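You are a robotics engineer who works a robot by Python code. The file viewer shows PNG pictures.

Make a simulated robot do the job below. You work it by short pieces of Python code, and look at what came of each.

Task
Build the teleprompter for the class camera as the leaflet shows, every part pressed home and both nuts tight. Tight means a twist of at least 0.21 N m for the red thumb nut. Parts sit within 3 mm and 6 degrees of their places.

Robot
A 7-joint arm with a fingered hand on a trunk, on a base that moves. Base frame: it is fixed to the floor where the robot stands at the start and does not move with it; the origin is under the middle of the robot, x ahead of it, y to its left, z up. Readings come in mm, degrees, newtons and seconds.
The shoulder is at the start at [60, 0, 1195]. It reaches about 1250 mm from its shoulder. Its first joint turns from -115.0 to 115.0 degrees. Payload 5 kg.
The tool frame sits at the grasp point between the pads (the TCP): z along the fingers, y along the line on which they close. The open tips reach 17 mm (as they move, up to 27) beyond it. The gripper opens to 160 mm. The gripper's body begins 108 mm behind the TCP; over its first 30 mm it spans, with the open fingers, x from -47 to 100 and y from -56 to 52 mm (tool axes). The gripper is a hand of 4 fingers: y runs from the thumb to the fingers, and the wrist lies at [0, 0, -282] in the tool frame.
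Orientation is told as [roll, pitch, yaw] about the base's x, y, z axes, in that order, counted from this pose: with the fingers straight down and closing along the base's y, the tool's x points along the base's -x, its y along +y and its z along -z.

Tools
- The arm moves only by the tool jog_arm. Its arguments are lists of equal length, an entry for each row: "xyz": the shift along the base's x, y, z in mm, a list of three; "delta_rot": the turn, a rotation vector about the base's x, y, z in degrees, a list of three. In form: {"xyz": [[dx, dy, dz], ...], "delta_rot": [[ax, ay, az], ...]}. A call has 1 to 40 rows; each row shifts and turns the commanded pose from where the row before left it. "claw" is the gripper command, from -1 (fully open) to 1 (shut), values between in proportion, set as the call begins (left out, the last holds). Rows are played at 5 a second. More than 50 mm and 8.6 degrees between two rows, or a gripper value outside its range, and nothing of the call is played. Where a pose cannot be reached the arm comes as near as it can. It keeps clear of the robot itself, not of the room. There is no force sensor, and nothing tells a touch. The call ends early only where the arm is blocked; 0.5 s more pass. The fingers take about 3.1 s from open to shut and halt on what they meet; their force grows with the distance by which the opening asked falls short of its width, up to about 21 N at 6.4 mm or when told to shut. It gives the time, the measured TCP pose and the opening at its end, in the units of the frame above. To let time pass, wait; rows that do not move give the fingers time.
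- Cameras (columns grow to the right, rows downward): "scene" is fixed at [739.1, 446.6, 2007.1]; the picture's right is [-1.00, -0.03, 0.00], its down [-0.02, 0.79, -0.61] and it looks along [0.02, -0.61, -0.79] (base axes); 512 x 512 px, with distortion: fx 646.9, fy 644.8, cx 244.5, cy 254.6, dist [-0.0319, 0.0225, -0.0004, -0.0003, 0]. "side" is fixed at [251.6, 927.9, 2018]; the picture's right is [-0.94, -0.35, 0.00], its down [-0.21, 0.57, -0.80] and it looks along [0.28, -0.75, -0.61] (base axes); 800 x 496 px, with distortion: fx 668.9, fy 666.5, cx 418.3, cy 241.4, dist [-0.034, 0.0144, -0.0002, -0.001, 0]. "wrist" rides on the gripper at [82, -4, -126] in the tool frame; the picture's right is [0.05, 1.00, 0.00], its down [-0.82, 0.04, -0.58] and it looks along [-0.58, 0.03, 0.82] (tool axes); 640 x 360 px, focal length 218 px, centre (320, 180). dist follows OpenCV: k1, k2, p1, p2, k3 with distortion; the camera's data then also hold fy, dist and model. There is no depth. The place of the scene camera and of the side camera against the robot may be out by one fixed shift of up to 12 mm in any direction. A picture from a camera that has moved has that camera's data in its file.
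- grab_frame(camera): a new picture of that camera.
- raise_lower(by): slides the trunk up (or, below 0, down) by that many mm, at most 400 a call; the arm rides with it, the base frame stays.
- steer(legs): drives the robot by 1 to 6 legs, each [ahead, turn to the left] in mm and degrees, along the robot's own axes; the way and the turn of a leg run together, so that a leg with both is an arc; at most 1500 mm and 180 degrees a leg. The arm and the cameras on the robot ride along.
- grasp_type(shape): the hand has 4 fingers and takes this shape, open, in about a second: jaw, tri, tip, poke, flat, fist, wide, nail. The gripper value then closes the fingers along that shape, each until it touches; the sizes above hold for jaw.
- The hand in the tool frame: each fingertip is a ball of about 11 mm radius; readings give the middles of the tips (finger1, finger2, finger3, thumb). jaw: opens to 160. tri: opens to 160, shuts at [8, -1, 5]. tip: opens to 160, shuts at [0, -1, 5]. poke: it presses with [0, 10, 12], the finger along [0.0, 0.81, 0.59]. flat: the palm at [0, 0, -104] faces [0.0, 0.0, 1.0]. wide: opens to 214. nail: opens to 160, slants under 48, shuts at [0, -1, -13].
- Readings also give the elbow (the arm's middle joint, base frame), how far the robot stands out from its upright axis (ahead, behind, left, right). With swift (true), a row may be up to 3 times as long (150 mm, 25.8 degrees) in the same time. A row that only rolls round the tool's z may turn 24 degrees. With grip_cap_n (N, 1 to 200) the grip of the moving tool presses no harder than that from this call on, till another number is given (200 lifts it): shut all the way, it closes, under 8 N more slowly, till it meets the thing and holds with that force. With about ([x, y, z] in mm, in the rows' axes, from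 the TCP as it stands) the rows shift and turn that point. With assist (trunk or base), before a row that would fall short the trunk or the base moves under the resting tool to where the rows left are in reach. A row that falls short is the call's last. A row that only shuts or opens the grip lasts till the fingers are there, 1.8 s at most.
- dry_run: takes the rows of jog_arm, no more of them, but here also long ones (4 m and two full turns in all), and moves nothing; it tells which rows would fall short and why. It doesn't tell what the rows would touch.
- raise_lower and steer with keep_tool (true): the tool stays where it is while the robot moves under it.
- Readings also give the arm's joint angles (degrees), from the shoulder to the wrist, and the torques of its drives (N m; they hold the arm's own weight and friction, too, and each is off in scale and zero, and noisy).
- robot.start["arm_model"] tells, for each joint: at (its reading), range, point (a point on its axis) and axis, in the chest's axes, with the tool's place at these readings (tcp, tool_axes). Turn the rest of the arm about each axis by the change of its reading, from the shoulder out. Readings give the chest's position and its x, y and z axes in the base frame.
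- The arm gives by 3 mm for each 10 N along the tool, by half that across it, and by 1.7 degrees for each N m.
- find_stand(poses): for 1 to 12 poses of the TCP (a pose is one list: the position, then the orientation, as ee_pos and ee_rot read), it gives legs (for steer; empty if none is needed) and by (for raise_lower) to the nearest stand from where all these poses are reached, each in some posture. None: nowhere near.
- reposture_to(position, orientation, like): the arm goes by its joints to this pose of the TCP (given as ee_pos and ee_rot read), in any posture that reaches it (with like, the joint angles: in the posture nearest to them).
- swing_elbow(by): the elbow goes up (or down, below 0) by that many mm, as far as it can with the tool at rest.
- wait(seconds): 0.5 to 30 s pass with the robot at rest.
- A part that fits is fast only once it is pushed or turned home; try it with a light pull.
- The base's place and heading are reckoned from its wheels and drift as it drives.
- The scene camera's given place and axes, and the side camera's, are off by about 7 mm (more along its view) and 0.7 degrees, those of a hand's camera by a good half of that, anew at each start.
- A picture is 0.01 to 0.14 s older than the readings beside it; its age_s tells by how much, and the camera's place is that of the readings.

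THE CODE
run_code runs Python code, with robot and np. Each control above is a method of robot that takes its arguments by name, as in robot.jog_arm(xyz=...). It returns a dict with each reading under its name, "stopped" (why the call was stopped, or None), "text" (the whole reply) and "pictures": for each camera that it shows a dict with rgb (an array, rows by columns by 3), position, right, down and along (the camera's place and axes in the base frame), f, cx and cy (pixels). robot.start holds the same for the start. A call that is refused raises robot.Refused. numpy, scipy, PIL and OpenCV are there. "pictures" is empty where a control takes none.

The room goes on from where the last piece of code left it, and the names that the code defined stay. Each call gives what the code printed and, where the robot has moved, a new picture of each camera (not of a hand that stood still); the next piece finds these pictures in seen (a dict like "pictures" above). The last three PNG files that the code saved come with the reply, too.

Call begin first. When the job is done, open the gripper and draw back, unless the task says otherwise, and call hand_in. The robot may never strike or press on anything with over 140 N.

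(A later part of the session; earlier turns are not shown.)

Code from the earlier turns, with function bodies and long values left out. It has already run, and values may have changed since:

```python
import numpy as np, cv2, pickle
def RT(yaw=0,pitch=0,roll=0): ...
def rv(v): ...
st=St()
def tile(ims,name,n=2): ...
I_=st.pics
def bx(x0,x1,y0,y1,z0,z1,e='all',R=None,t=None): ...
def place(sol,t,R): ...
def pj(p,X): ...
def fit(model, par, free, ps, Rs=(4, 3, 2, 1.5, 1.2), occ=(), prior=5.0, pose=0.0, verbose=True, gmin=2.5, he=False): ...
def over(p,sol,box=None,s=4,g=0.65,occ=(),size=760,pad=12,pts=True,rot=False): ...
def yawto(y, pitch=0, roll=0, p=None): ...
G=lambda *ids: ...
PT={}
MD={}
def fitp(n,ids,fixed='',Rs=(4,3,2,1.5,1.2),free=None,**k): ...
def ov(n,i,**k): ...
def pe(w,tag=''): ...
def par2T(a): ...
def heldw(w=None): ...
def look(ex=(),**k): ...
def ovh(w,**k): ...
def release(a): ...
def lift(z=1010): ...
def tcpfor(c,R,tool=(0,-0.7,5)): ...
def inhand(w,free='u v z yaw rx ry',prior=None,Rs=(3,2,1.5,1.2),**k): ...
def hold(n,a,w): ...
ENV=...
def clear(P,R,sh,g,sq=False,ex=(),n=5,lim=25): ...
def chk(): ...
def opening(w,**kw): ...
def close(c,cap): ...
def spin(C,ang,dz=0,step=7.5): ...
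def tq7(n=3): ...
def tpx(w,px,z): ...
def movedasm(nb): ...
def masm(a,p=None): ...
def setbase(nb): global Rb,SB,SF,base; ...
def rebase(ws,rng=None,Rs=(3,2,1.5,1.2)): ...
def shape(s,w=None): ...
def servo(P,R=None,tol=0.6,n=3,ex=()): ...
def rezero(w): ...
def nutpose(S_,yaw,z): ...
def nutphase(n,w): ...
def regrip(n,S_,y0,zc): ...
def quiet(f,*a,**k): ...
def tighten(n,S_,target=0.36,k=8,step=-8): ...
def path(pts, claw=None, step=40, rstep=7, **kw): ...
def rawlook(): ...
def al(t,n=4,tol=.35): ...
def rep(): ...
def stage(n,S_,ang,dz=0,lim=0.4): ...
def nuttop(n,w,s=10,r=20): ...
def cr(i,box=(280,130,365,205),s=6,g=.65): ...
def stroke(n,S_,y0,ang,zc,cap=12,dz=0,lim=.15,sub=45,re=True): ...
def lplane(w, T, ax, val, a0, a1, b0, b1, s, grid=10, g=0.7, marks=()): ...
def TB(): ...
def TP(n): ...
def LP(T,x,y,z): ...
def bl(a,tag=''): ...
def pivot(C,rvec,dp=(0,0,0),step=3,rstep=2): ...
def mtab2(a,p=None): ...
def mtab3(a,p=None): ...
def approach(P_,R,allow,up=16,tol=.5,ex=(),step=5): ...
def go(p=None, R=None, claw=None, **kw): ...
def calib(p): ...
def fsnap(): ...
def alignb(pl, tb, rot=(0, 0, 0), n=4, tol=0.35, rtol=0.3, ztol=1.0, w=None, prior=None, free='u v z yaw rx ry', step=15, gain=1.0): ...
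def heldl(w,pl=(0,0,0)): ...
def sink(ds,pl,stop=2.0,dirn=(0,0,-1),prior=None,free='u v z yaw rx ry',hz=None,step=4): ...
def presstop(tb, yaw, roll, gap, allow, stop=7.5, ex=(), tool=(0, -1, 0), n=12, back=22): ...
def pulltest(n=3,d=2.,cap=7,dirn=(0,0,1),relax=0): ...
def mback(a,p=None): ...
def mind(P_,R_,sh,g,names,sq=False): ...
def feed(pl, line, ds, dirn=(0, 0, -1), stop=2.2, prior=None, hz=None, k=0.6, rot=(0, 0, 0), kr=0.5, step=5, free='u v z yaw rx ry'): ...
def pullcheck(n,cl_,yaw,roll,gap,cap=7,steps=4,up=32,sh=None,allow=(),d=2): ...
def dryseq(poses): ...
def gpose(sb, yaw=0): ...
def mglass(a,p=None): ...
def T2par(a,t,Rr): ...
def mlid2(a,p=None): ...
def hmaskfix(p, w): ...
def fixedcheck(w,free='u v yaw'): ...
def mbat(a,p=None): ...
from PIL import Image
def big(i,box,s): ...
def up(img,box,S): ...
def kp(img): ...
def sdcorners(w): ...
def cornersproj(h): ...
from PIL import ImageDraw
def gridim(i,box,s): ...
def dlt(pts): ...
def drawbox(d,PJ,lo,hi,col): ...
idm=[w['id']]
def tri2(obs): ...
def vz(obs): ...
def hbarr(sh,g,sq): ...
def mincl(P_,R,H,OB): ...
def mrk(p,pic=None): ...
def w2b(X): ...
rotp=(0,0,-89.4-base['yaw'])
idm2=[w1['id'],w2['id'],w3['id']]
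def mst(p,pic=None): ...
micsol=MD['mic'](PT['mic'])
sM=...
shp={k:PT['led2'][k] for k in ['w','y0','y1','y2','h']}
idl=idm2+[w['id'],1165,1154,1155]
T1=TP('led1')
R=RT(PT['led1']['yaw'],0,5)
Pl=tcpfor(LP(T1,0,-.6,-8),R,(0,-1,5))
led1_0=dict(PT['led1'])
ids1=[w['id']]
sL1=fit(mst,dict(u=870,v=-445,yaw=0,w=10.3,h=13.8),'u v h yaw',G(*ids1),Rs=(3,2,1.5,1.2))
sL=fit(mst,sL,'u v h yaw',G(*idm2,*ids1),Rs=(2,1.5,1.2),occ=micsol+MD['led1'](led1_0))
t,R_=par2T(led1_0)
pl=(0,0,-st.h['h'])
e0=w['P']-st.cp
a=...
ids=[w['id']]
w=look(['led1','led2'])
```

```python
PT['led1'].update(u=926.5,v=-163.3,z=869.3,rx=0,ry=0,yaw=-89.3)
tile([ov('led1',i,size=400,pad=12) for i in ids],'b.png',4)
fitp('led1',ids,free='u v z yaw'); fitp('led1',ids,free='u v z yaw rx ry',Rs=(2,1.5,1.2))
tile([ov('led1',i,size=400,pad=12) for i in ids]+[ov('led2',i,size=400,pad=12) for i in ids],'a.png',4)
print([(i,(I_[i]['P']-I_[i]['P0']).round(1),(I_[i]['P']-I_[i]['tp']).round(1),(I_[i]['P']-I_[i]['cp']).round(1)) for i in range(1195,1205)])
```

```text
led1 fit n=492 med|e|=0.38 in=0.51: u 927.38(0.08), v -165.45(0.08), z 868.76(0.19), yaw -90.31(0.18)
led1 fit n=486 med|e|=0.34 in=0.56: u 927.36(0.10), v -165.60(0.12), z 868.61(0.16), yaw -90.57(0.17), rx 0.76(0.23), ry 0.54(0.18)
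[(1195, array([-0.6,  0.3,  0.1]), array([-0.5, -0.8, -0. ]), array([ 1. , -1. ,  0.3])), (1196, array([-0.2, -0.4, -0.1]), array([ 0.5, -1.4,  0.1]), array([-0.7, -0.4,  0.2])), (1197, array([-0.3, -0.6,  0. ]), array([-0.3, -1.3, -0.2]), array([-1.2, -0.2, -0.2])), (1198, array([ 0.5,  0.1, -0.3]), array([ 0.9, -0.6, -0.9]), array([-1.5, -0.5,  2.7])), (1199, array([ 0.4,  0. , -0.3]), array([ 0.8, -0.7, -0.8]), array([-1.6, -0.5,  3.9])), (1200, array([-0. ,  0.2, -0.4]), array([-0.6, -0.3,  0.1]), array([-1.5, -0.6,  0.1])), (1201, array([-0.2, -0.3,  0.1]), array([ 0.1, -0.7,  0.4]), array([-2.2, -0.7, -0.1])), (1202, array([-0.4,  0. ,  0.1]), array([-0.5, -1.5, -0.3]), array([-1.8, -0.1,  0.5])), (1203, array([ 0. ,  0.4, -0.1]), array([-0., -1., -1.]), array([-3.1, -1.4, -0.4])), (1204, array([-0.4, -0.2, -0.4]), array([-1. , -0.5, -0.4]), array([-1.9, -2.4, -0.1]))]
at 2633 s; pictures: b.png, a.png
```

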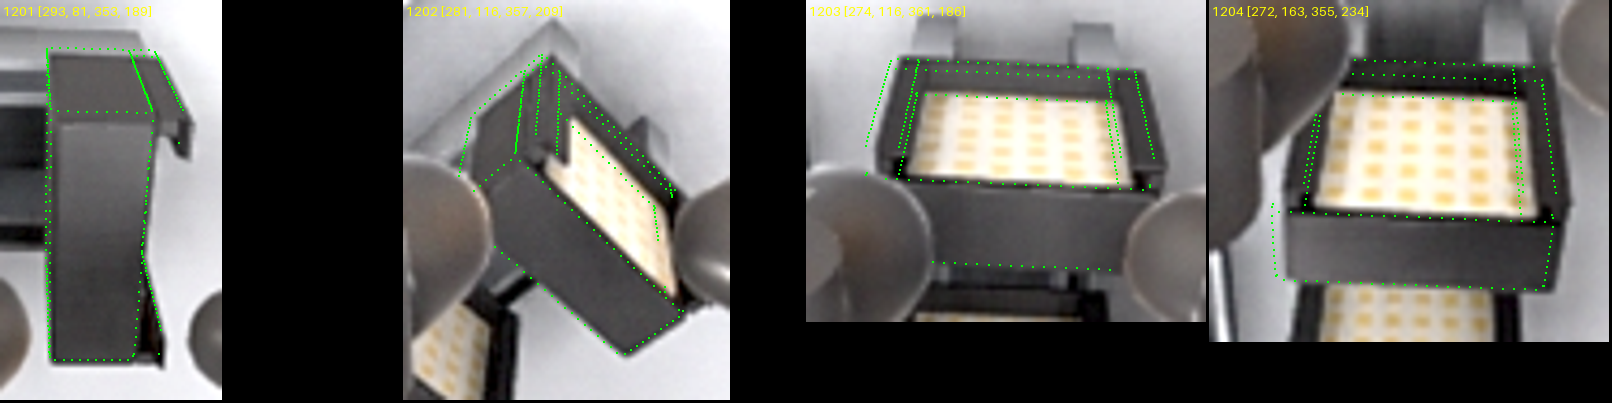

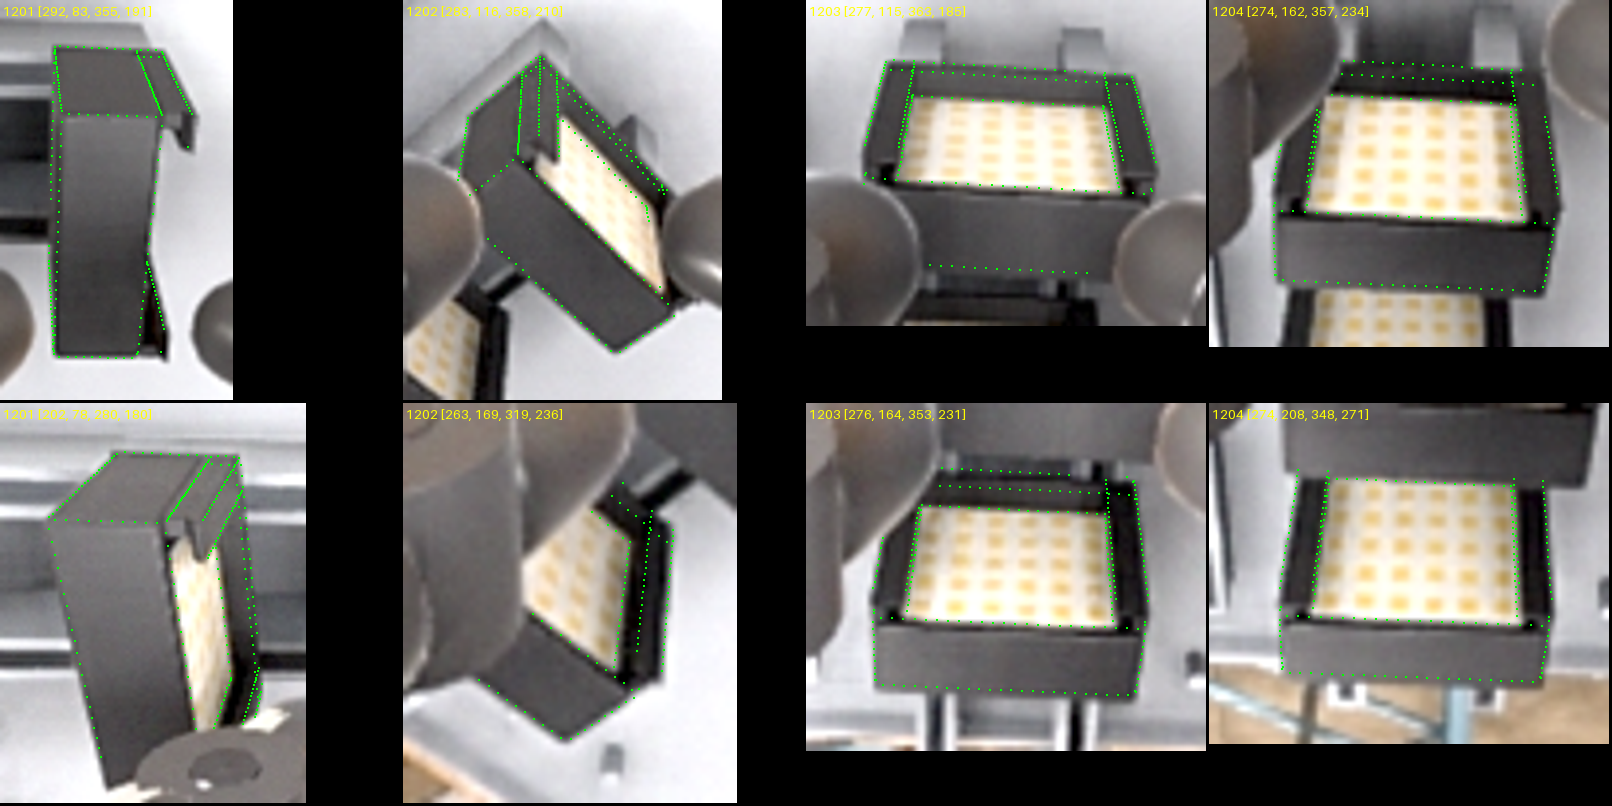

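```python
tile([cr(I_[i],(200,70,400,240),3) for i in range(1197,1201)],'a.png',2)
for i in range(1196,1201): print(i,I_[i]['P'].round(1),I_[i]['q'],I_[i]['tips'][[1,3]].tolist())
```

```text
1196 [ 925.1 -163.6  880.7] [ 10.2  25.8  -1.  121.6   1.6  28.3 -13. ] [[-0.1, 18.8, 5.9], [0.4, -20.6, 4.3]]
1197 [ 926.4 -164.   880.3] [ 10.2  25.9  -1.  121.4   1.6  28.4 -13. ] [[-0.1, 18.8, 5.9], [0.4, -20.6, 4.3]]
1198 [ 926.5 -164.4  873.6] [ 10.9  26.7  -0.5 121.2   2.   28.  -13.6] [[0.5, 18.7, 5.9], [0.4, -19.8, 3.7]]
1199 [ 926.5 -164.4  873.6] [ 10.9  26.8  -0.5 121.3   2.1  27.9 -13.6] [[0.5, 18.7, 5.9], [0.8, -20.6, 3.0]]
1200 [ 926.5 -164.4  869.7] [ 10.9  27.1  -0.5 121.3   2.1  27.6 -13.6] [[-0.5, 25.0, 5.3], [-0.4, -27.1, 4.1]]
at 2633 s; pictures: a.png
```

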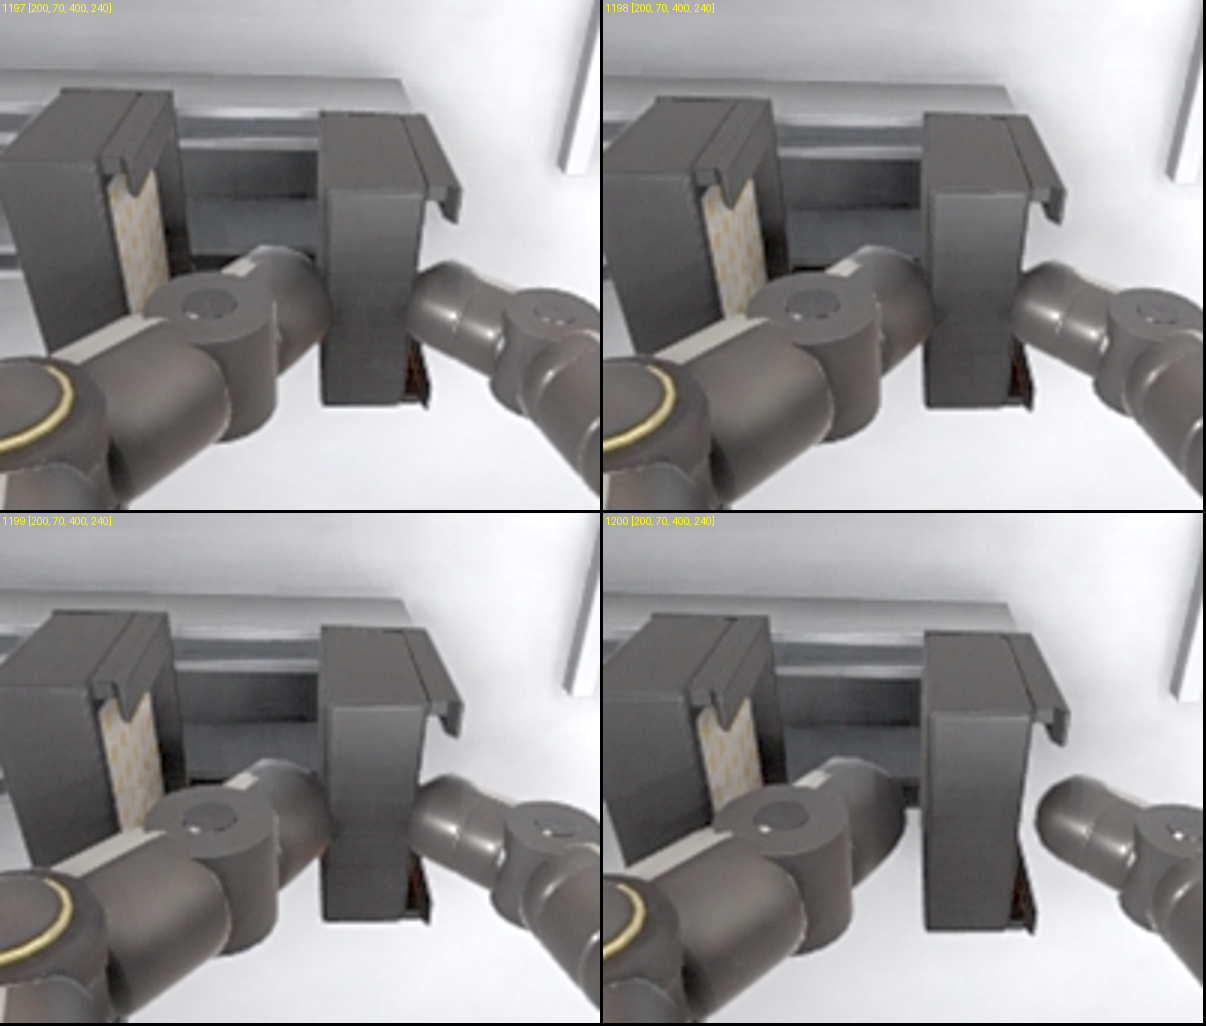

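```python
tile([cr(I_[i],(290,95,370,220),3) for i in range(1189,1200)],'a.png',6)
for i in range(1189,1200): print(i,I_[i]['P'].round(1),I_[i]['tips'][[1,3]].tolist())
```

```text
1189 [ 869.8 -444.   850. ] [[-0.5, 25.7, 6.0], [0.2, -28.4, 4.2]]
1190 [ 869.9 -444.3  849.6] [[-0.1, 18.8, 5.9], [0.4, -20.6, 4.3]]
1191 [ 869.9 -444.4  856.9] [[-0.1, 18.8, 5.9], [0.4, -20.6, 4.3]]
1192 [ 869.3 -444.   871.6] [[-0.1, 18.8, 5.9], [0.4, -20.6, 4.3]]
1193 [ 869.4 -444.6  917.9] [[-0.1, 18.8, 5.9], [0.4, -20.6, 4.3]]
1194 [ 890.2 -404.7  917. ] [[-0.1, 18.8, 5.9], [0.4, -20.6, 4.3]]
1195 [ 928.  -164.   915.3] [[-0.1, 18.8, 5.9], [0.4, -20.6, 4.3]]
1196 [ 925.1 -163.6  880.7] [[-0.1, 18.8, 5.9], [0.4, -20.6, 4.3]]
1197 [ 926.4 -164.   880.3] [[-0.1, 18.8, 5.9], [0.4, -20.6, 4.3]]
1198 [ 926.5 -164.4  873.6] [[0.5, 18.7, 5.9], [0.4, -19.8, 3.7]]
1199 [ 926.5 -164.4  873.6] [[0.5, 18.7, 5.9], [0.8, -20.6, 3.0]]
at 2633 s; pictures: a.png
```

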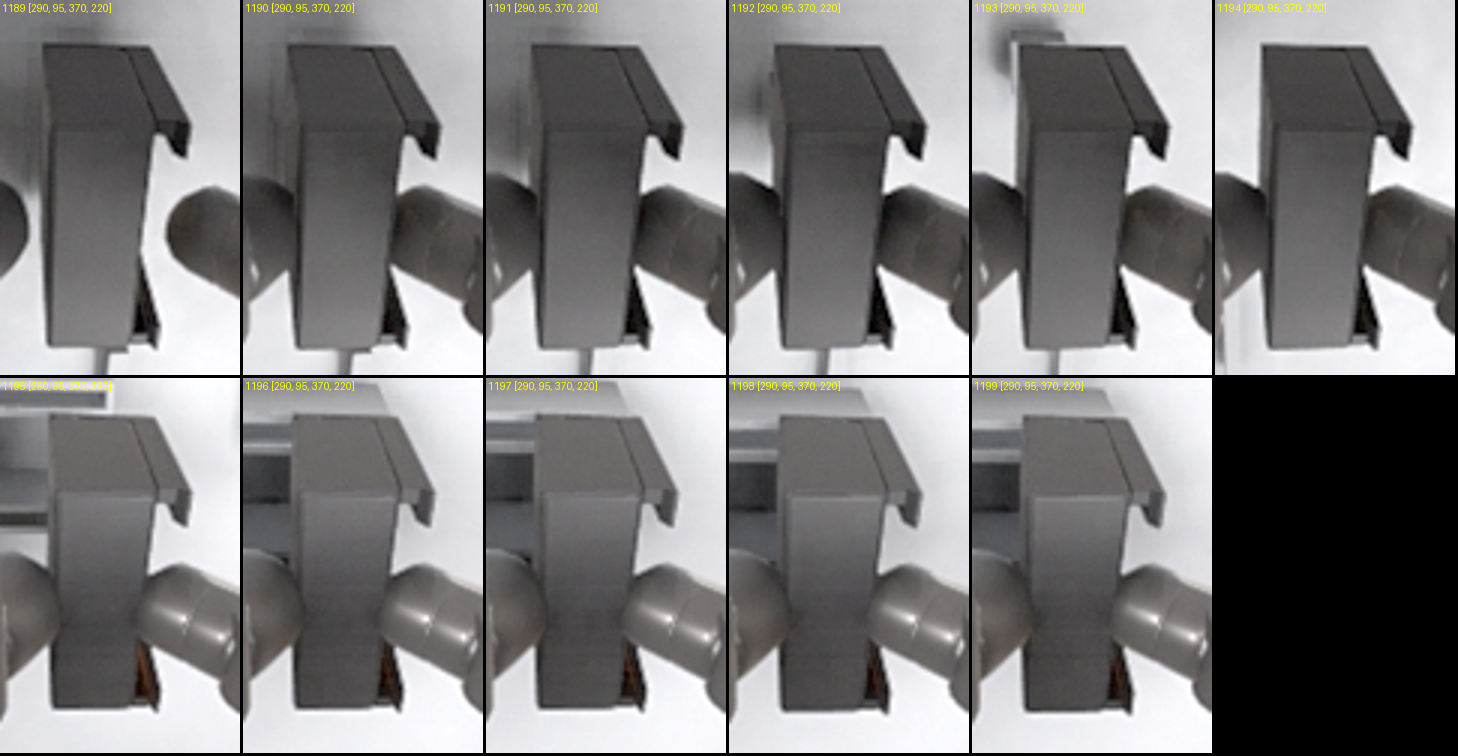

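```python
go([950,-300,1010]); shape('jaw',35); print(st.tips,st.gap)
ENV['stands']=mst(dict(sM,v=-545.1,h=22.5))+mst(sL)+mst(dict(sL1,w=10.33))
OB3={n:[s for s in (ENV[n] if n in ENV else MD[n](PT[n])) if not s.get('ghost')] for n in ['pentray','wall','rim','tray','table','yel','white','bars','stands','r5','r6']}
H=hbarr('jaw',35,False); Tm=TP('mic')
Rm=RT(PT['mic']['yaw']-270,0,17); Pm=tcpfor(LP(Tm,0,0,1.2),Rm,(0,-1,5)); print(Pm)
for off in [(0,0,0),(0,1,5),(0,3,12),(0,7,22),(0,16,35),(0,28,50),(0,40,70),(0,50,100)]:
    print(off,mincl(Pm+off,Rm,H,{'p':OB3['pentray']}),mincl(Pm+off,Rm,H,{k:v for k,v in OB3.items() if k!='pentray'}),mincl(Pm+off,Rm,H,{'mic':micsol}))
```

```text
[[ 29.4  27.2   5.8]
 [ -0.1  28.    6.7]
 [-30.4  27.9   6.6]
 [ -0.4 -29.7   4. ]] 36.0
[ 882.4  -544.57  821.36]
(0, 0, 0) (5.4, 'p', 'f1-2') (-0.9, 'stands', 'thumb-tip') (4.6, 'mic', 'f3-tip')
(0, 1, 5) (3.7, 'p', 'f1-2') (2.9, 'stands', 'thumb-tip') (5.6, 'mic', 'f3-tip')
(0, 3, 12) (1.2, 'p', 'f1-2') (9.1, 'stands', 'thumb-tip') (7.7, 'mic', 'f3-tip')
(0, 7, 22) (1.2, 'p', 'f1-2') (18.8, 'stands', 'thumb-tip') (12.4, 'mic', 'f3-tip')
(0, 16, 35) (10.2, 'p', 'f1-2') (24.0, 'yel', 'f3-tip') (20.4, 'mic', 'f3-tip')
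(0, 28, 50) (22.4, 'p', 'f1-1') (28.3, 'yel', 'f3-tip') (33.6, 'mic', 'f3-tip')
(0, 40, 70) (34.7, 'p', 'f1-1') (43.8, 'yel', 'f3-tip') (54.5, 'mic', 'f3-tip')
(0, 50, 100) (46.9, 'p', 'f1-1') (71.8, 'yel', 'f3-tip') (85.7, 'mic', 'f3-tip')
at 2639 s; pictures: scene, wrist, side
```

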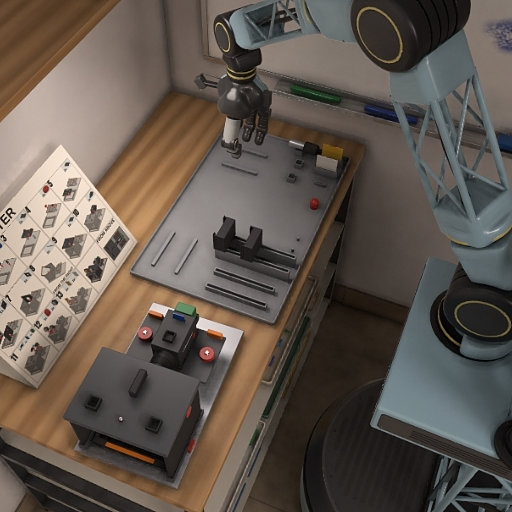

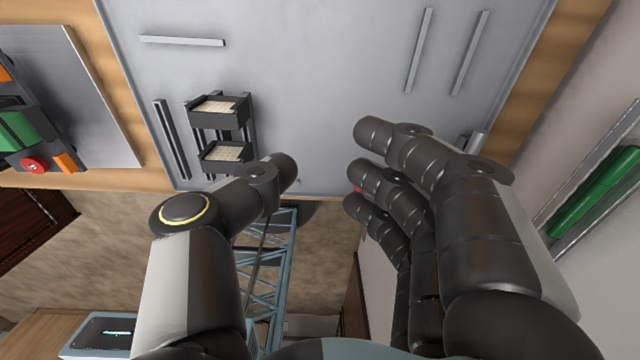

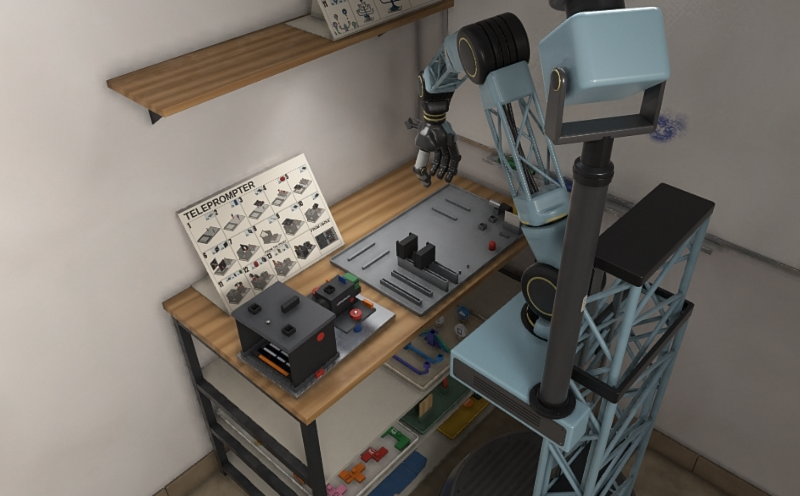

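```python
opening(33); H=hbarr('jaw',33,False); print(st.tips)
Rm=RT(PT['mic']['yaw']-270,0,17); Pm=tcpfor(LP(Tm,0,0,1.6),Rm,(0,-1,5)); print(Pm)
offs=[(0,50,100),(0,30,45),(0,20,28),(0,12,17),(0,6,9),(0,2,4),(0,0,0)]
for off in offs:
    print(off,mincl(Pm+off,Rm,H,{'p':OB3['pentray']}),mincl(Pm+off,Rm,H,{k:v for k,v in OB3.items() if k!='pentray'}),mincl(Pm+off,Rm,H,{'mic':micsol}))
st.yaw=PT['mic']['yaw']-270
go(Pm+[0,70,130],Rm); w=servo(Pm+offs[0],Rm,n=2,tol=.8); st.cp=w['P'].copy()
w=servo(Pm+offs[1],Rm,n=2,tol=.8); pe(w); idm3=[w['id']]
w=servo(Pm+offs[2],Rm,n=2,tol=.8); pe(w); idm3.append(w['id']); st.cp=w['P'].copy()
tile([ov('mic',i,size=600,pad=30) for i in idm3],'a.png',2)
```

```text
[[ 29.8  26.9   5.8]
 [ -0.3  27.5   5.5]
 [-30.5  26.4   6.4]
 [ -0.4 -29.1   4.1]]
[ 882.4  -544.57  821.76]
(0, 50, 100) (47.7, 'p', 'f1-1') (72.1, 'yel', 'f3-tip') (86.0, 'mic', 'f3-tip')
(0, 30, 45) (24.8, 'p', 'f1-2') (25.1, 'yel', 'f3-tip') (28.8, 'mic', 'f3-tip')
(0, 20, 28) (14.8, 'p', 'f1-2') (20.5, 'yel', 'f3-tip') (12.5, 'mic', 'f3-tip')
(0, 12, 17) (7.4, 'p', 'f1-2') (14.5, 'stands', 'thumb-tip') (5.0, 'mic', 'f3-tip')
(0, 6, 9) (5.8, 'p', 'f1-2') (6.6, 'stands', 'thumb-tip') (2.8, 'mic', 'f3-tip')
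(0, 2, 4) (5.4, 'p', 'f1-2') (2.6, 'stands', 'thumb-tip') (3.4, 'mic', 'f3-tip')
(0, 0, 0) (5.7, 'p', 'f1-2') (0.2, 'stands', 'thumb-tip') (3.7, 'mic', 'f3-tip')
  servo 1205 [  3.29 -20.68 -28.96] [-0.35  0.06  0.  ]
  servo 1206 [-0.37  0.6  -0.19] [-0.   -0.24 -0.  ]
  servo 1207 [ -0.27 -19.4  -55.17] [-0.   -0.24  0.  ]
  servo 1208 [ 0.09  0.61 -0.35] [-0.04 -0.27 -0.05]
 1208 P [ 882.31 -515.19  867.11] ypr [179.5   -0.27  16.96] P-cp [-0.19 -0.62  0.32] read-P [ 0.11 -0.18  0.39] gap 34.8
  servo 1209 [  0.1   -9.37 -17.32] [-0.04 -0.27 -0.05]
  servo 1210 [-0.32  0.3   0.19] [-0.01 -0.29 -0.07]
 1210 P [ 882.72 -524.88  849.57] ypr [179.52  -0.29  16.99] P-cp [ 0.12 -0.94  0.11] read-P [ 0.75  0.23 -0.87] gap 34.8
at 2648 s; pictures: scene, wrist, side, a.png
```

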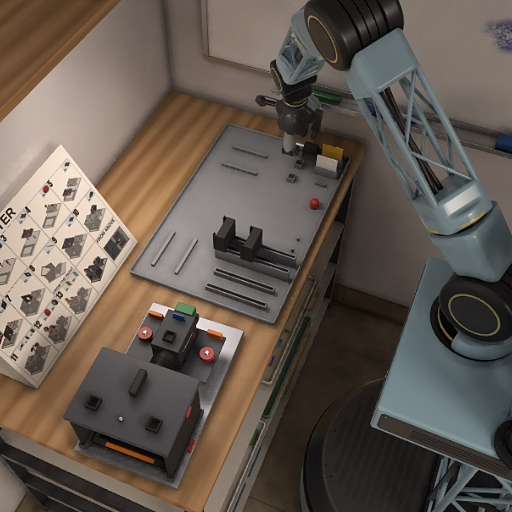

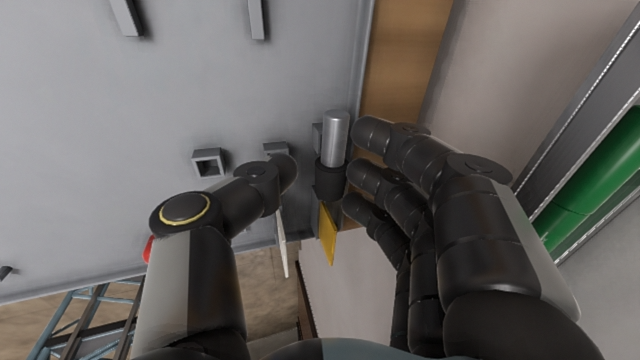

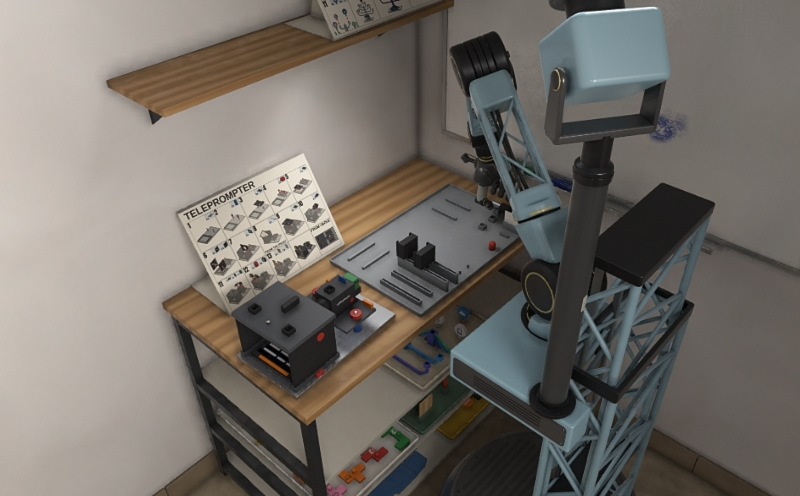

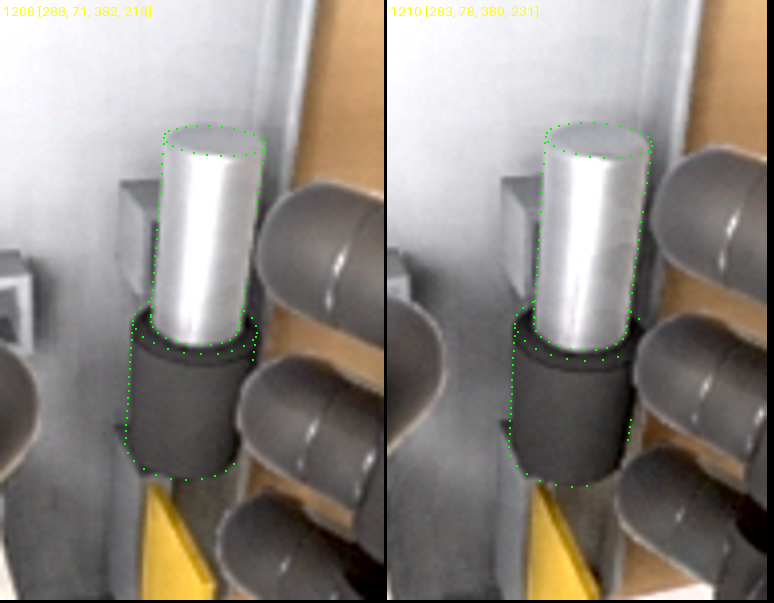

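```python
fitp('mic',idm2+idm3+idm[-3:],free='u v z yaw rx ry y0 y2 r1 r2',prior=dict(rx=1,ry=.1))
sM=fit(mst,dict(sM,v=-545.1,h=21),'u v h yaw',G(*idm2,*idm3,1194),Rs=(2,1.5,1.2),occ=MD['mic'](PT['mic']))
Tm=TP('mic'); print(Tm[1].T@(np.array([sM['u'],sM['v'],785.8])-Tm[0]))
Pm=tcpfor(LP(Tm,0,0,1.6),Rm,(0,-1,5))
st.allow={'mic','stands'}
for off in offs[3:]:
    go(st.cp+(Pm+off-w['P']),step=5); w=look(); pe(w); print(mincl(w['P'],w['R'],hbarr('jaw',34.5,False),{'p':OB3['pentray']}),(Pm+off-w['P']).round(1))
tile([cr(w,(260,90,420,250),5),over(I_[1182],mst(sM),size=500,pad=10,g='auto')],'a.png',2)
```

```text
mic fit n=607 med|e|=0.25 in=0.66: u 882.31(0.10), v -545.17(0.09), z 815.04(0.17), yaw 89.60(0.16), rx -0.01(1.00), ry -0.02(0.10), y0 -31.45(0.16), y2 44.21(0.17), r1 10.15(0.06), r2 14.20(0.10)
fit n=145 med|e|=0.24 in=0.72: u 885.65(0.19), v -544.54(0.16), h 22.89(0.47), yaw 0.38(0.83)
[  0.65  -3.33 -29.24]
 1211 P [ 883.08 -532.3   838.73] ypr [179.49  -0.23  16.99] P-cp [0.76 0.36 0.03] read-P [ 0.13  1.07 -0.43] gap 34.8
(7.2, 'p', 'f1-2') [-0.8 -0.4 -0. ]
 1212 P [ 881.53 -537.53  831.39] ypr [179.53  -0.31  17.03] P-cp [-0.03  1.49  0.71] read-P [ 1.37 -0.4  -0.09] gap 34.8
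(5.9, 'p', 'f1-2') [ 0.8 -1.1 -0.7]
 1213 P [ 882.59 -543.5   826.02] ypr [179.48  -0.27  17.02] P-cp [0.24 0.65 1.02] read-P [-0.12  0.76 -0.12] gap 34.8
(4.2, 'p', 'f1-2') [-0.3  0.8 -0.3]
 1214 P [ 883.44 -544.46  821.73] ypr [179.47  -0.26  17.01] P-cp [1.37 0.85 1.04] read-P [ 0.65  0.11 -0.43] gap 34.4
(5.5, 'p', 'f1-2') [-1.1 -0.2 -0. ]
at 2653 s; pictures: scene, wrist, side, a.png
```

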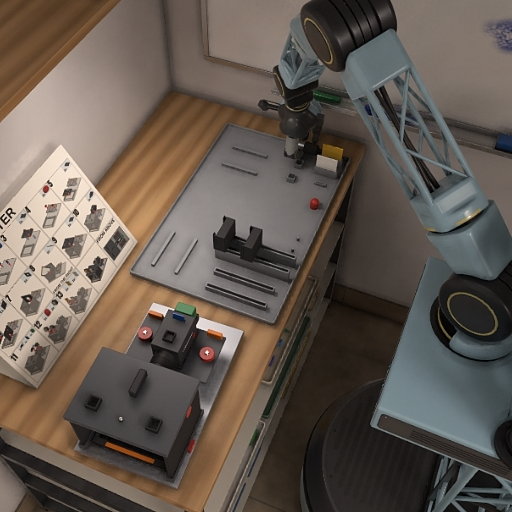

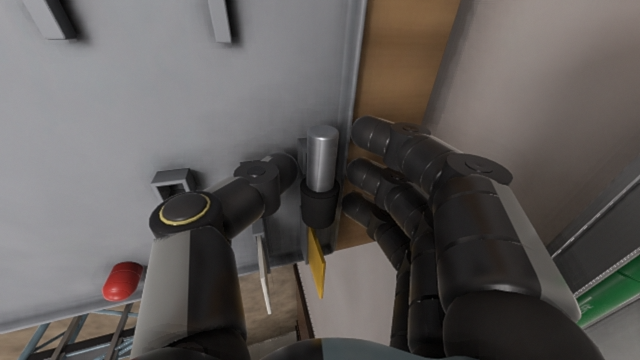

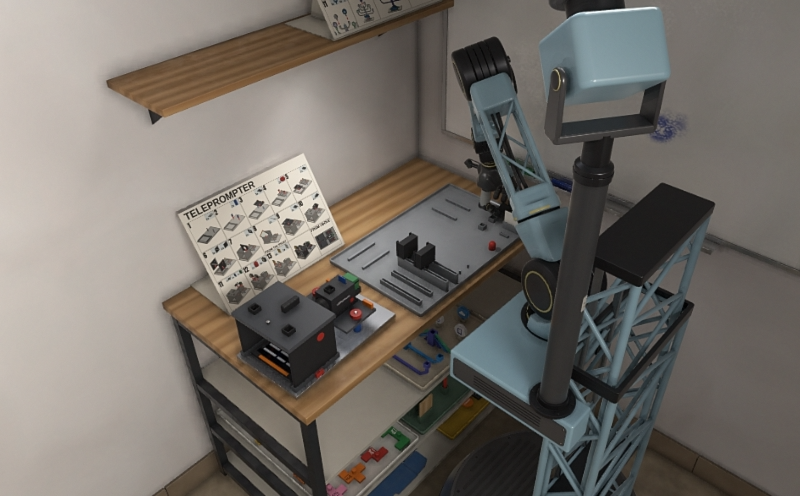

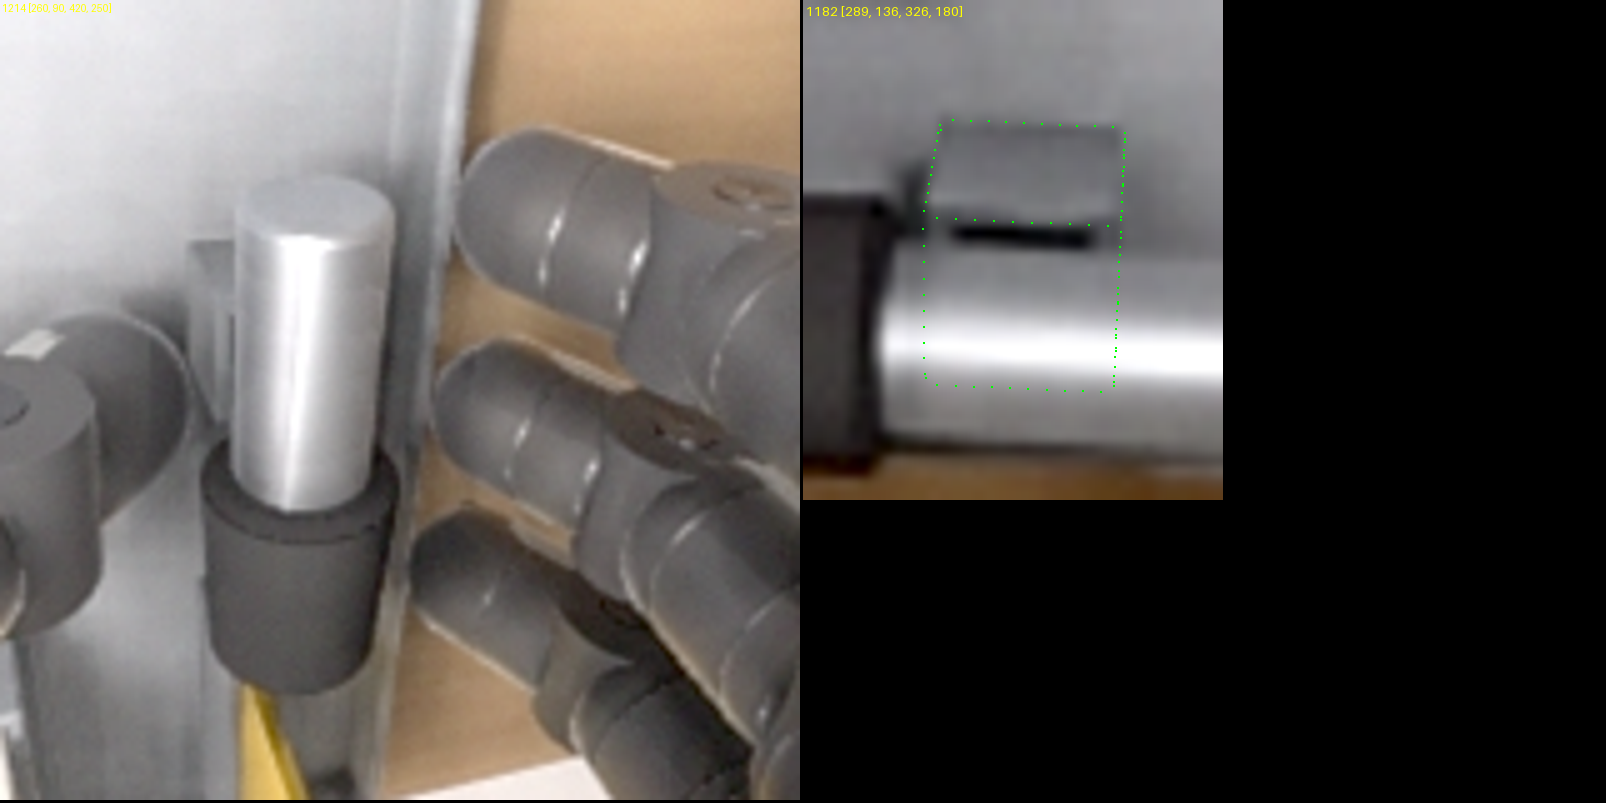

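```python
go(st.cp+[-1.6,0,-.8],step=3); w=look(); pe(w)
close(0,6); w=look(['mic']); pe(w); print(st.tips); w1=w
close(0,18); w=look(['mic']); pe(w); print(st.tips)
mic0=dict(PT['mic'])
fitp('mic',[w['id']],free='u v z yaw rx',prior=dict(u=1,v=1,z=.5,yaw=2,rx=1))
tile([cr(w1,(260,90,420,250),4),ov('mic',w,size=640,pad=20)],'a.png',2)
```

```text
1215 P [ 881.83 -545.28  821.28] ypr [179.42  -0.2   16.97] P-cp [1.36 0.03 1.39] read-P [0.23 0.87 0.92] gap 32.1
 1216 P [ 881.77 -545.11  821.16] ypr [179.47  -0.2   16.99] P-cp [1.29 0.2  1.27] read-P [0.23 0.88 0.74] gap 17.4
[[ 30.5  16.9   6.3]
 [  0.7  16.6   5.7]
 [-30.6  22.    6.1]
 [ -0.2 -22.2   4.1]]
 1217 P [ 881.86 -545.28  821.02] ypr [179.47  -0.19  17.  ] P-cp [1.38 0.03 1.13] read-P [0.17 0.96 0.78] gap 17.9
[[ 30.2  16.1   5.9]
 [  0.   16.    6. ]
 [-31.2  20.7   6.6]
 [ -0.9 -20.7   4.1]]
mic fit n=49 med|e|=0.23 in=0.76: u 882.25(0.29), v -545.05(0.16), z 815.17(0.37), yaw 90.04(0.29), rx -0.01(1.00)
at 2658 s; pictures: scene, wrist, side, a.png
```

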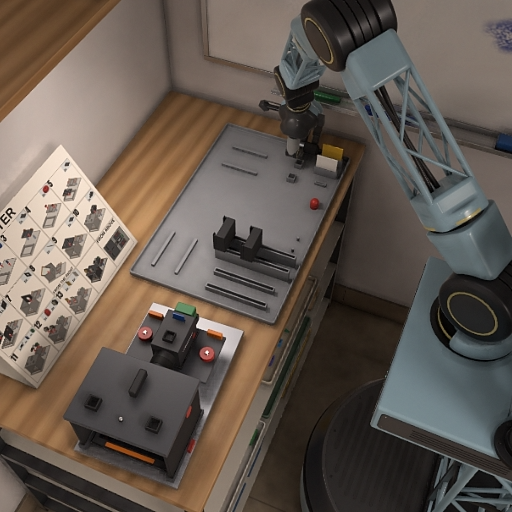

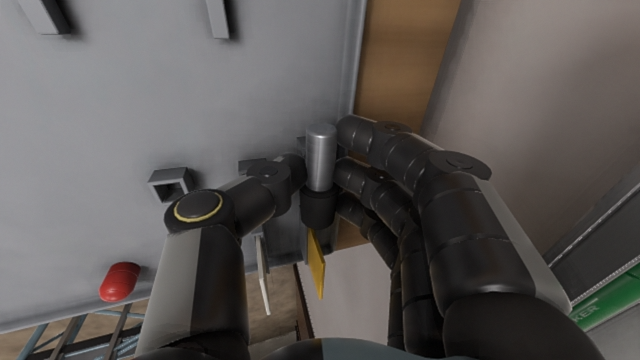

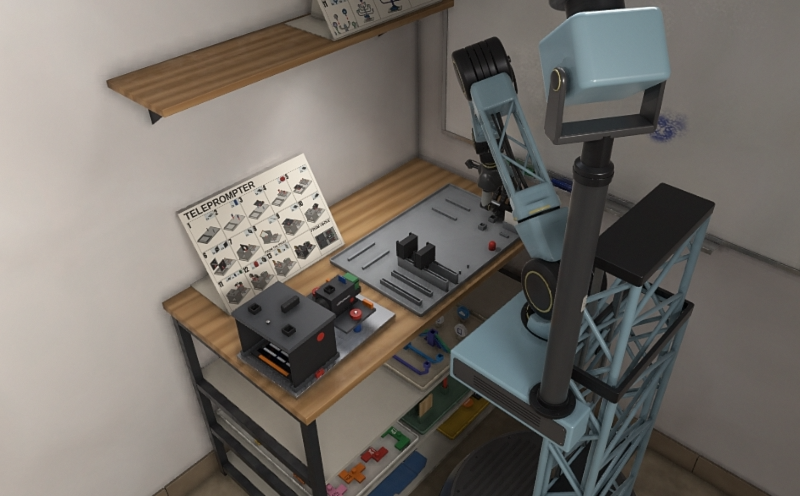

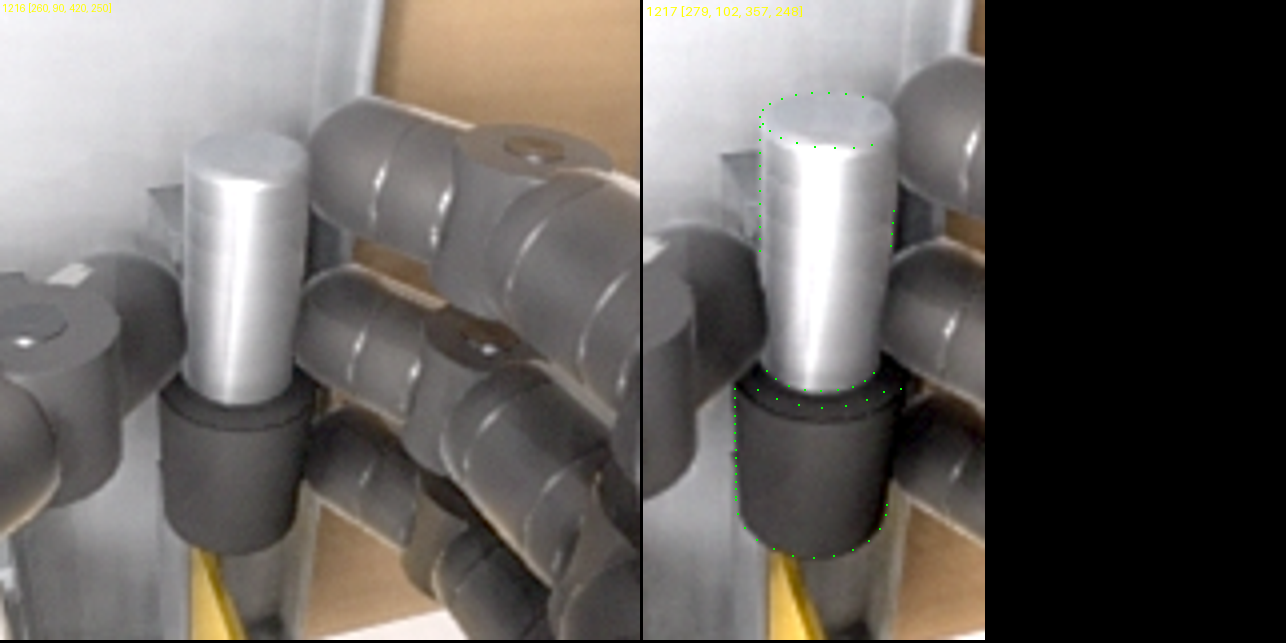

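```python
Hc=hbarr('jaw',19,False); PTR={'p':OB3['pentray']}; PTX={'p':place([bx(0,1001,-660,-595.5,913,929)],np.zeros(3),np.eye(3))}
for dz in [0,6,10,14,18,21,25]:
    out=[]
    for ex in [0,2,4]:
        c=np.array([885.6,-545,805.]); dR=rv([-ex,0,0]); Pn=c+dR@(w['P']+[0,0,dz]-c)
        out.append((mincl(Pn,dR@w['R'],Hc,PTR)[0],mincl(Pn,dR@w['R'],Hc,PTX)[0]))
    print(dz,out)
print([ (n,x.round(0),r) for x,r,n in zip(*Hc) if n.startswith('f1')])
# real outline of the near finger in the wrist picture against the ball model
X=Hc[0]@w['R'].T+w['P']; q=pj(w,X); q=q[0] if isinstance(q,tuple) else q
im=Image.fromarray(w['rgb']).resize((1280,720),Image.LANCZOS); d=ImageDraw.Draw(im)
for x,r,n,qq in zip(X,Hc[1],Hc[2],q):
    if n.startswith('f1') or n.startswith('thumb'):
        z=(x-w['position'])@w['along']; rr=r*w['f']/z*2; d.ellipse([qq[0]*2-rr,qq[1]*2-rr,qq[0]*2+rr,qq[1]*2+rr],outline='lime')
im.save('a.png')
```

```text
0 [(9.2, 13.7), (11.3, 15.6), (13.7, 17.8)]
6 [(6.2, 10.2), (9.0, 12.8), (10.8, 15.4)]
10 [(4.9, 8.5), (6.7, 11.3), (8.5, 12.9)]
14 [(2.5, 7.1), (4.3, 8.7), (6.7, 10.8)]
18 [(0.1, 4.4), (2.6, 6.6), (5.6, 9.2)]
21 [(-1.2, 2.7), (2.0, 5.4), (5.4, 8.5)]
25 [(-1.8, 1.2), (1.9, 4.6), (5.6, 8.1)]
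[('f1-tip', array([30., 20.,  6.]), np.float64(11.0)), ('f1-0', array([30., 24.,  3.]), np.float64(11.200000000000001)), ('f1-0', array([30., 28., -1.]), np.float64(11.4)), ('f1-0', array([30., 32., -4.]), np.float64(11.6)), ('f1-0', array([30., 35., -7.]), np.float64(11.8)), ('f1-1', array([ 30.,  39., -11.]), np.float64(12.0)), ('f1-1', array([ 30.,  42., -19.]), np.float64(12.200000000000001)), ('f1-1', array([ 30.,  45., -26.]), np.float64(12.399999999999999)), ('f1-1', array([ 30.,  47., -34.]), np.float64(12.6)), ('f1-1', array([ 30.,  50., -42.]), np.float64(12.8)), ('f1-2', array([ 30.,  53., -50.]), np.float64(13.0)), ('f1-2', array([ 30.,  50., -62.]), np.float64(13.200000000000001)), ('f1-2', array([ 30.,  47., -75.]), np.float64(13.4)), ('f1-2', array([ 30.,  44., -87.]), np.float64(13.600000000000001)), ('f1-2', array([  30.,   41., -100.]), np.float64(13.8))]
at 2658 s; pictures: a.png
```

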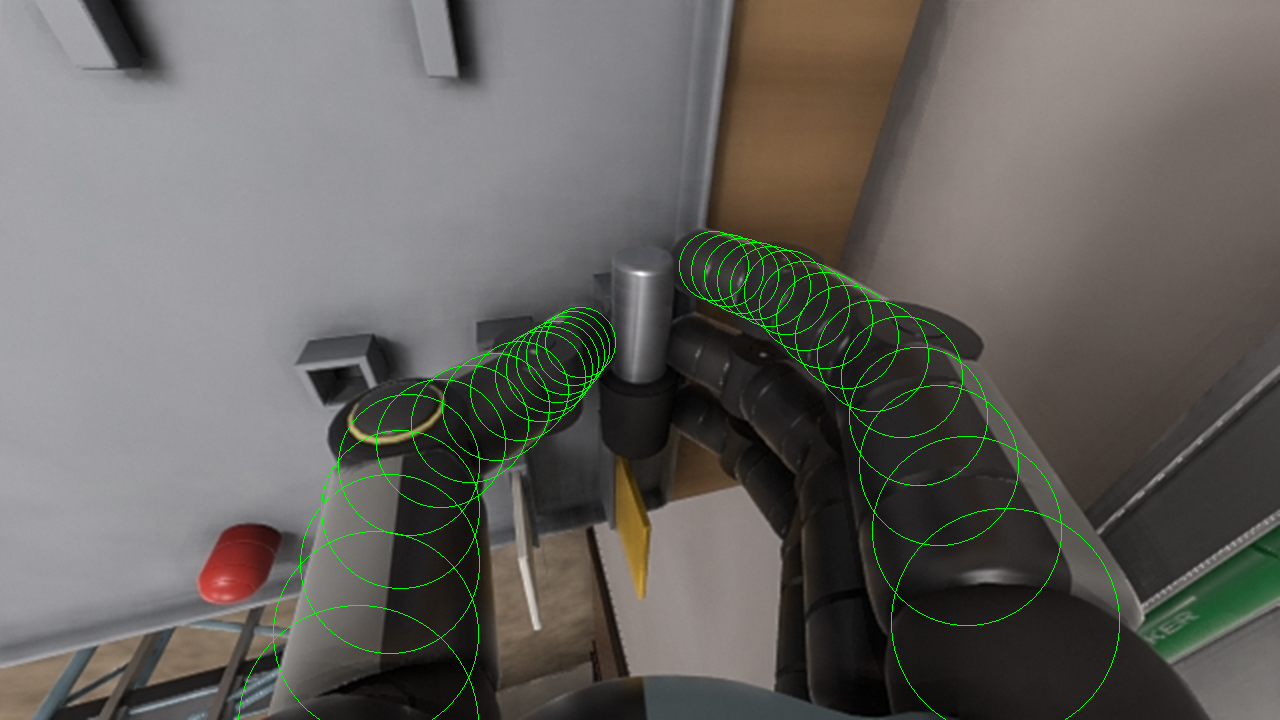

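```python
PT['mic'].update(rx=0,ry=0); hold('mic',PT['mic'],w); P0=w['P'].copy(); R0=w['R'].copy(); cR0=st.cR.copy(); e0=w['P']-st.cp
FRM='u v z yaw'; st.allow={'mic','stands','pentray'}
for dz,ex,dv in [(6,1.5,0),(11,3,0),(16,5,0),(20,7,0),(24,8,0),(30,8,6),(38,8,20)]:
    c=np.array([885.6,-545,800.]); dR=rv([-ex,0,0]); Pn=c+dR@(P0+[0,0,dz]-c)+[0,dv,0]
    go(Pn-e0,dR@cR0,step=4,rstep=2); w=look(); print(dz,(w['P']-Pn).round(1),mincl(w['P'],w['R'],Hc,PTX)[0],st.tq[[0,1,3]],st.tips[:,1])
    if np.abs(w['P']-Pn).max()>2.5: break
inhand(w,free=FRM,prior=dict(z=1)); st.allow=set()
tile([ovh(w,size=640)],'a.png',2)
```

```text
in hand u -0.41 v -1.93 z -5.53 yaw -89.46 rx -17.00 ry 0.20
6 [-0.4  0.  -1.6] 22.0 [ -1.   -36.99  -9.64] [ 16.1  16.   20.7 -20.7]
11 [ 0.6 -0.8  0.3] 22.5 [ -1.93 -37.23 -12.1 ] [ 16.1  16.   20.7 -20.7]
16 [-1.  -1.1 -1.1] 26.0 [ -2.17 -36.63 -10.78] [ 16.1  16.   20.7 -20.7]
20 [-1.2 -0.1 -0.8] 29.1 [ -1.19 -36.07 -10.59] [ 16.1  16.   20.7 -20.7]
24 [-0.7 -0.6 -1. ] 30.1 [ -1.67 -35.94 -10.49] [ 16.1  16.   20.7 -20.7]
30 [-0.8  0.  -0. ] 35.4 [ -0.95 -34.91 -10.36] [ 16.1  16.   20.7 -20.7]
38 [-1.2  0.2 -0.6] 48.2 [ -1.74 -34.8  -10.62] [ 16.1  16.   20.7 -20.7]
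Traceback (most recent call last):
  File "code271", line 7, in <module>
    inhand(w,free=FRM,prior=dict(z=1)); st.allow=set()
    ~~~~~~^^^^^^^^^^^^^^^^^^^^^^^^^^^^
  File "code49", line 4, in inhand
    st.h=fit(MD[st.held],st.h,free,[handpic(w)],Rs=Rs,prior=pr,center=st.h0,**k); return st.h
         ~~~^^^^^^^^^^^^^^^^^^^^^^^^^^^^^^^^^^^^^^^^^^^^^^^^^^^^^^^^^^^^^^^^^^^^
ValueError: need at least one array to concatenate
at 2667 s; pictures: scene, wrist, side
```

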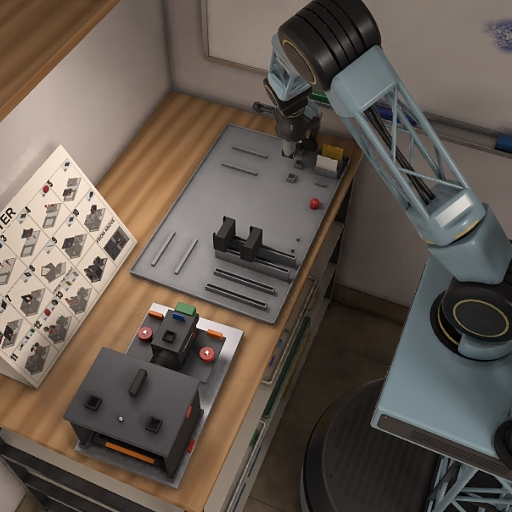

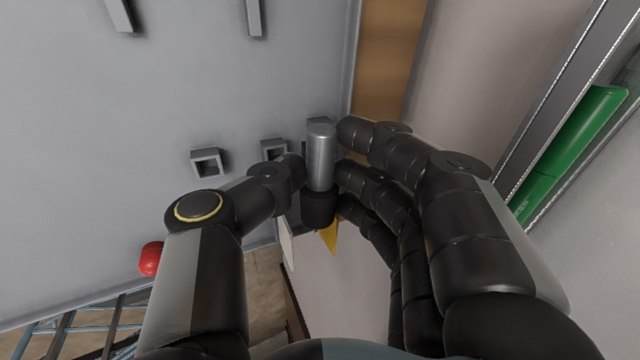

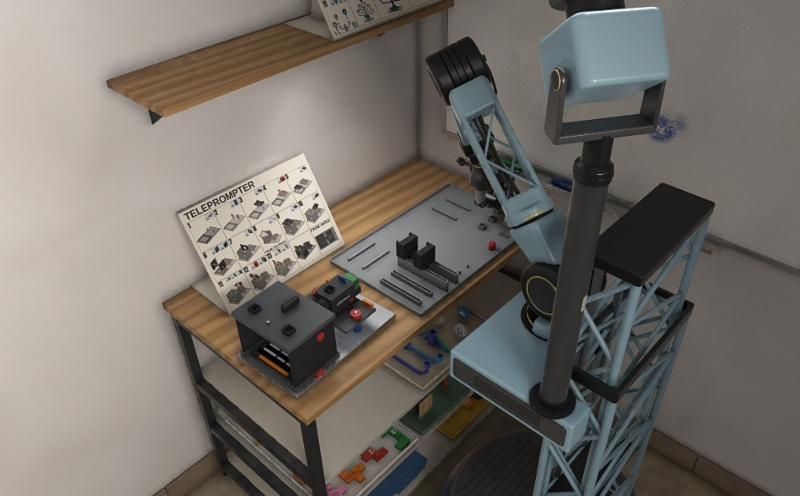

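```python
print(RT(0,0,0).round(2))
import types
users={}
for k,v in list(globals().items()):
    if isinstance(v,types.FunctionType):
        for nm in ['R0','P0','cR0','Hc','H','L','S','TL','Ct','At','HX','HR','OB','mk','rng','ic','ref','box','M0','PJ','pts','T1','T2','Tm','Tc','R','c','d','X','q','A','C','E','J','im','hb','f','t','a','b','g','l','r','pl','rk','sM','sL','gap','roll','offs','out','res','best','sift','k0','d0']:
            if nm in v.__code__.co_names and v.__globals__ is globals(): users.setdefault(nm,[]).append(k)
print(users)
```

```text
[[ 1.   -0.01 -0.01]
 [-0.01 -0.96 -0.29]
 [-0.    0.29 -0.96]]
{'R0': ['RT', 'eul', 'upd', 'repost', 'tohand', 'toworld', 'handpic', 'handfor'], 'R': ['upd', 'show', 'sync', '_snap', 'heldw'], 'q': ['upd', 'show', '_snap', 'regrip'], 'r': ['upd', 'basepos', 'drv', 'fk', 'shape', 'go_chk'], 'gap': ['upd', 'show', 'opening', 'pe', 'push', 'chk', 'close', 'stage', 'stroke', 'tighten', 'al', 'rep', 'go_chk', 'alignb', 'sink', 'pulltest', 'feed', 'pullcheck', 'hmaskfix'], 'sift': ['kp']}
at 2667 s; pictures: none, as the robot has not moved
```

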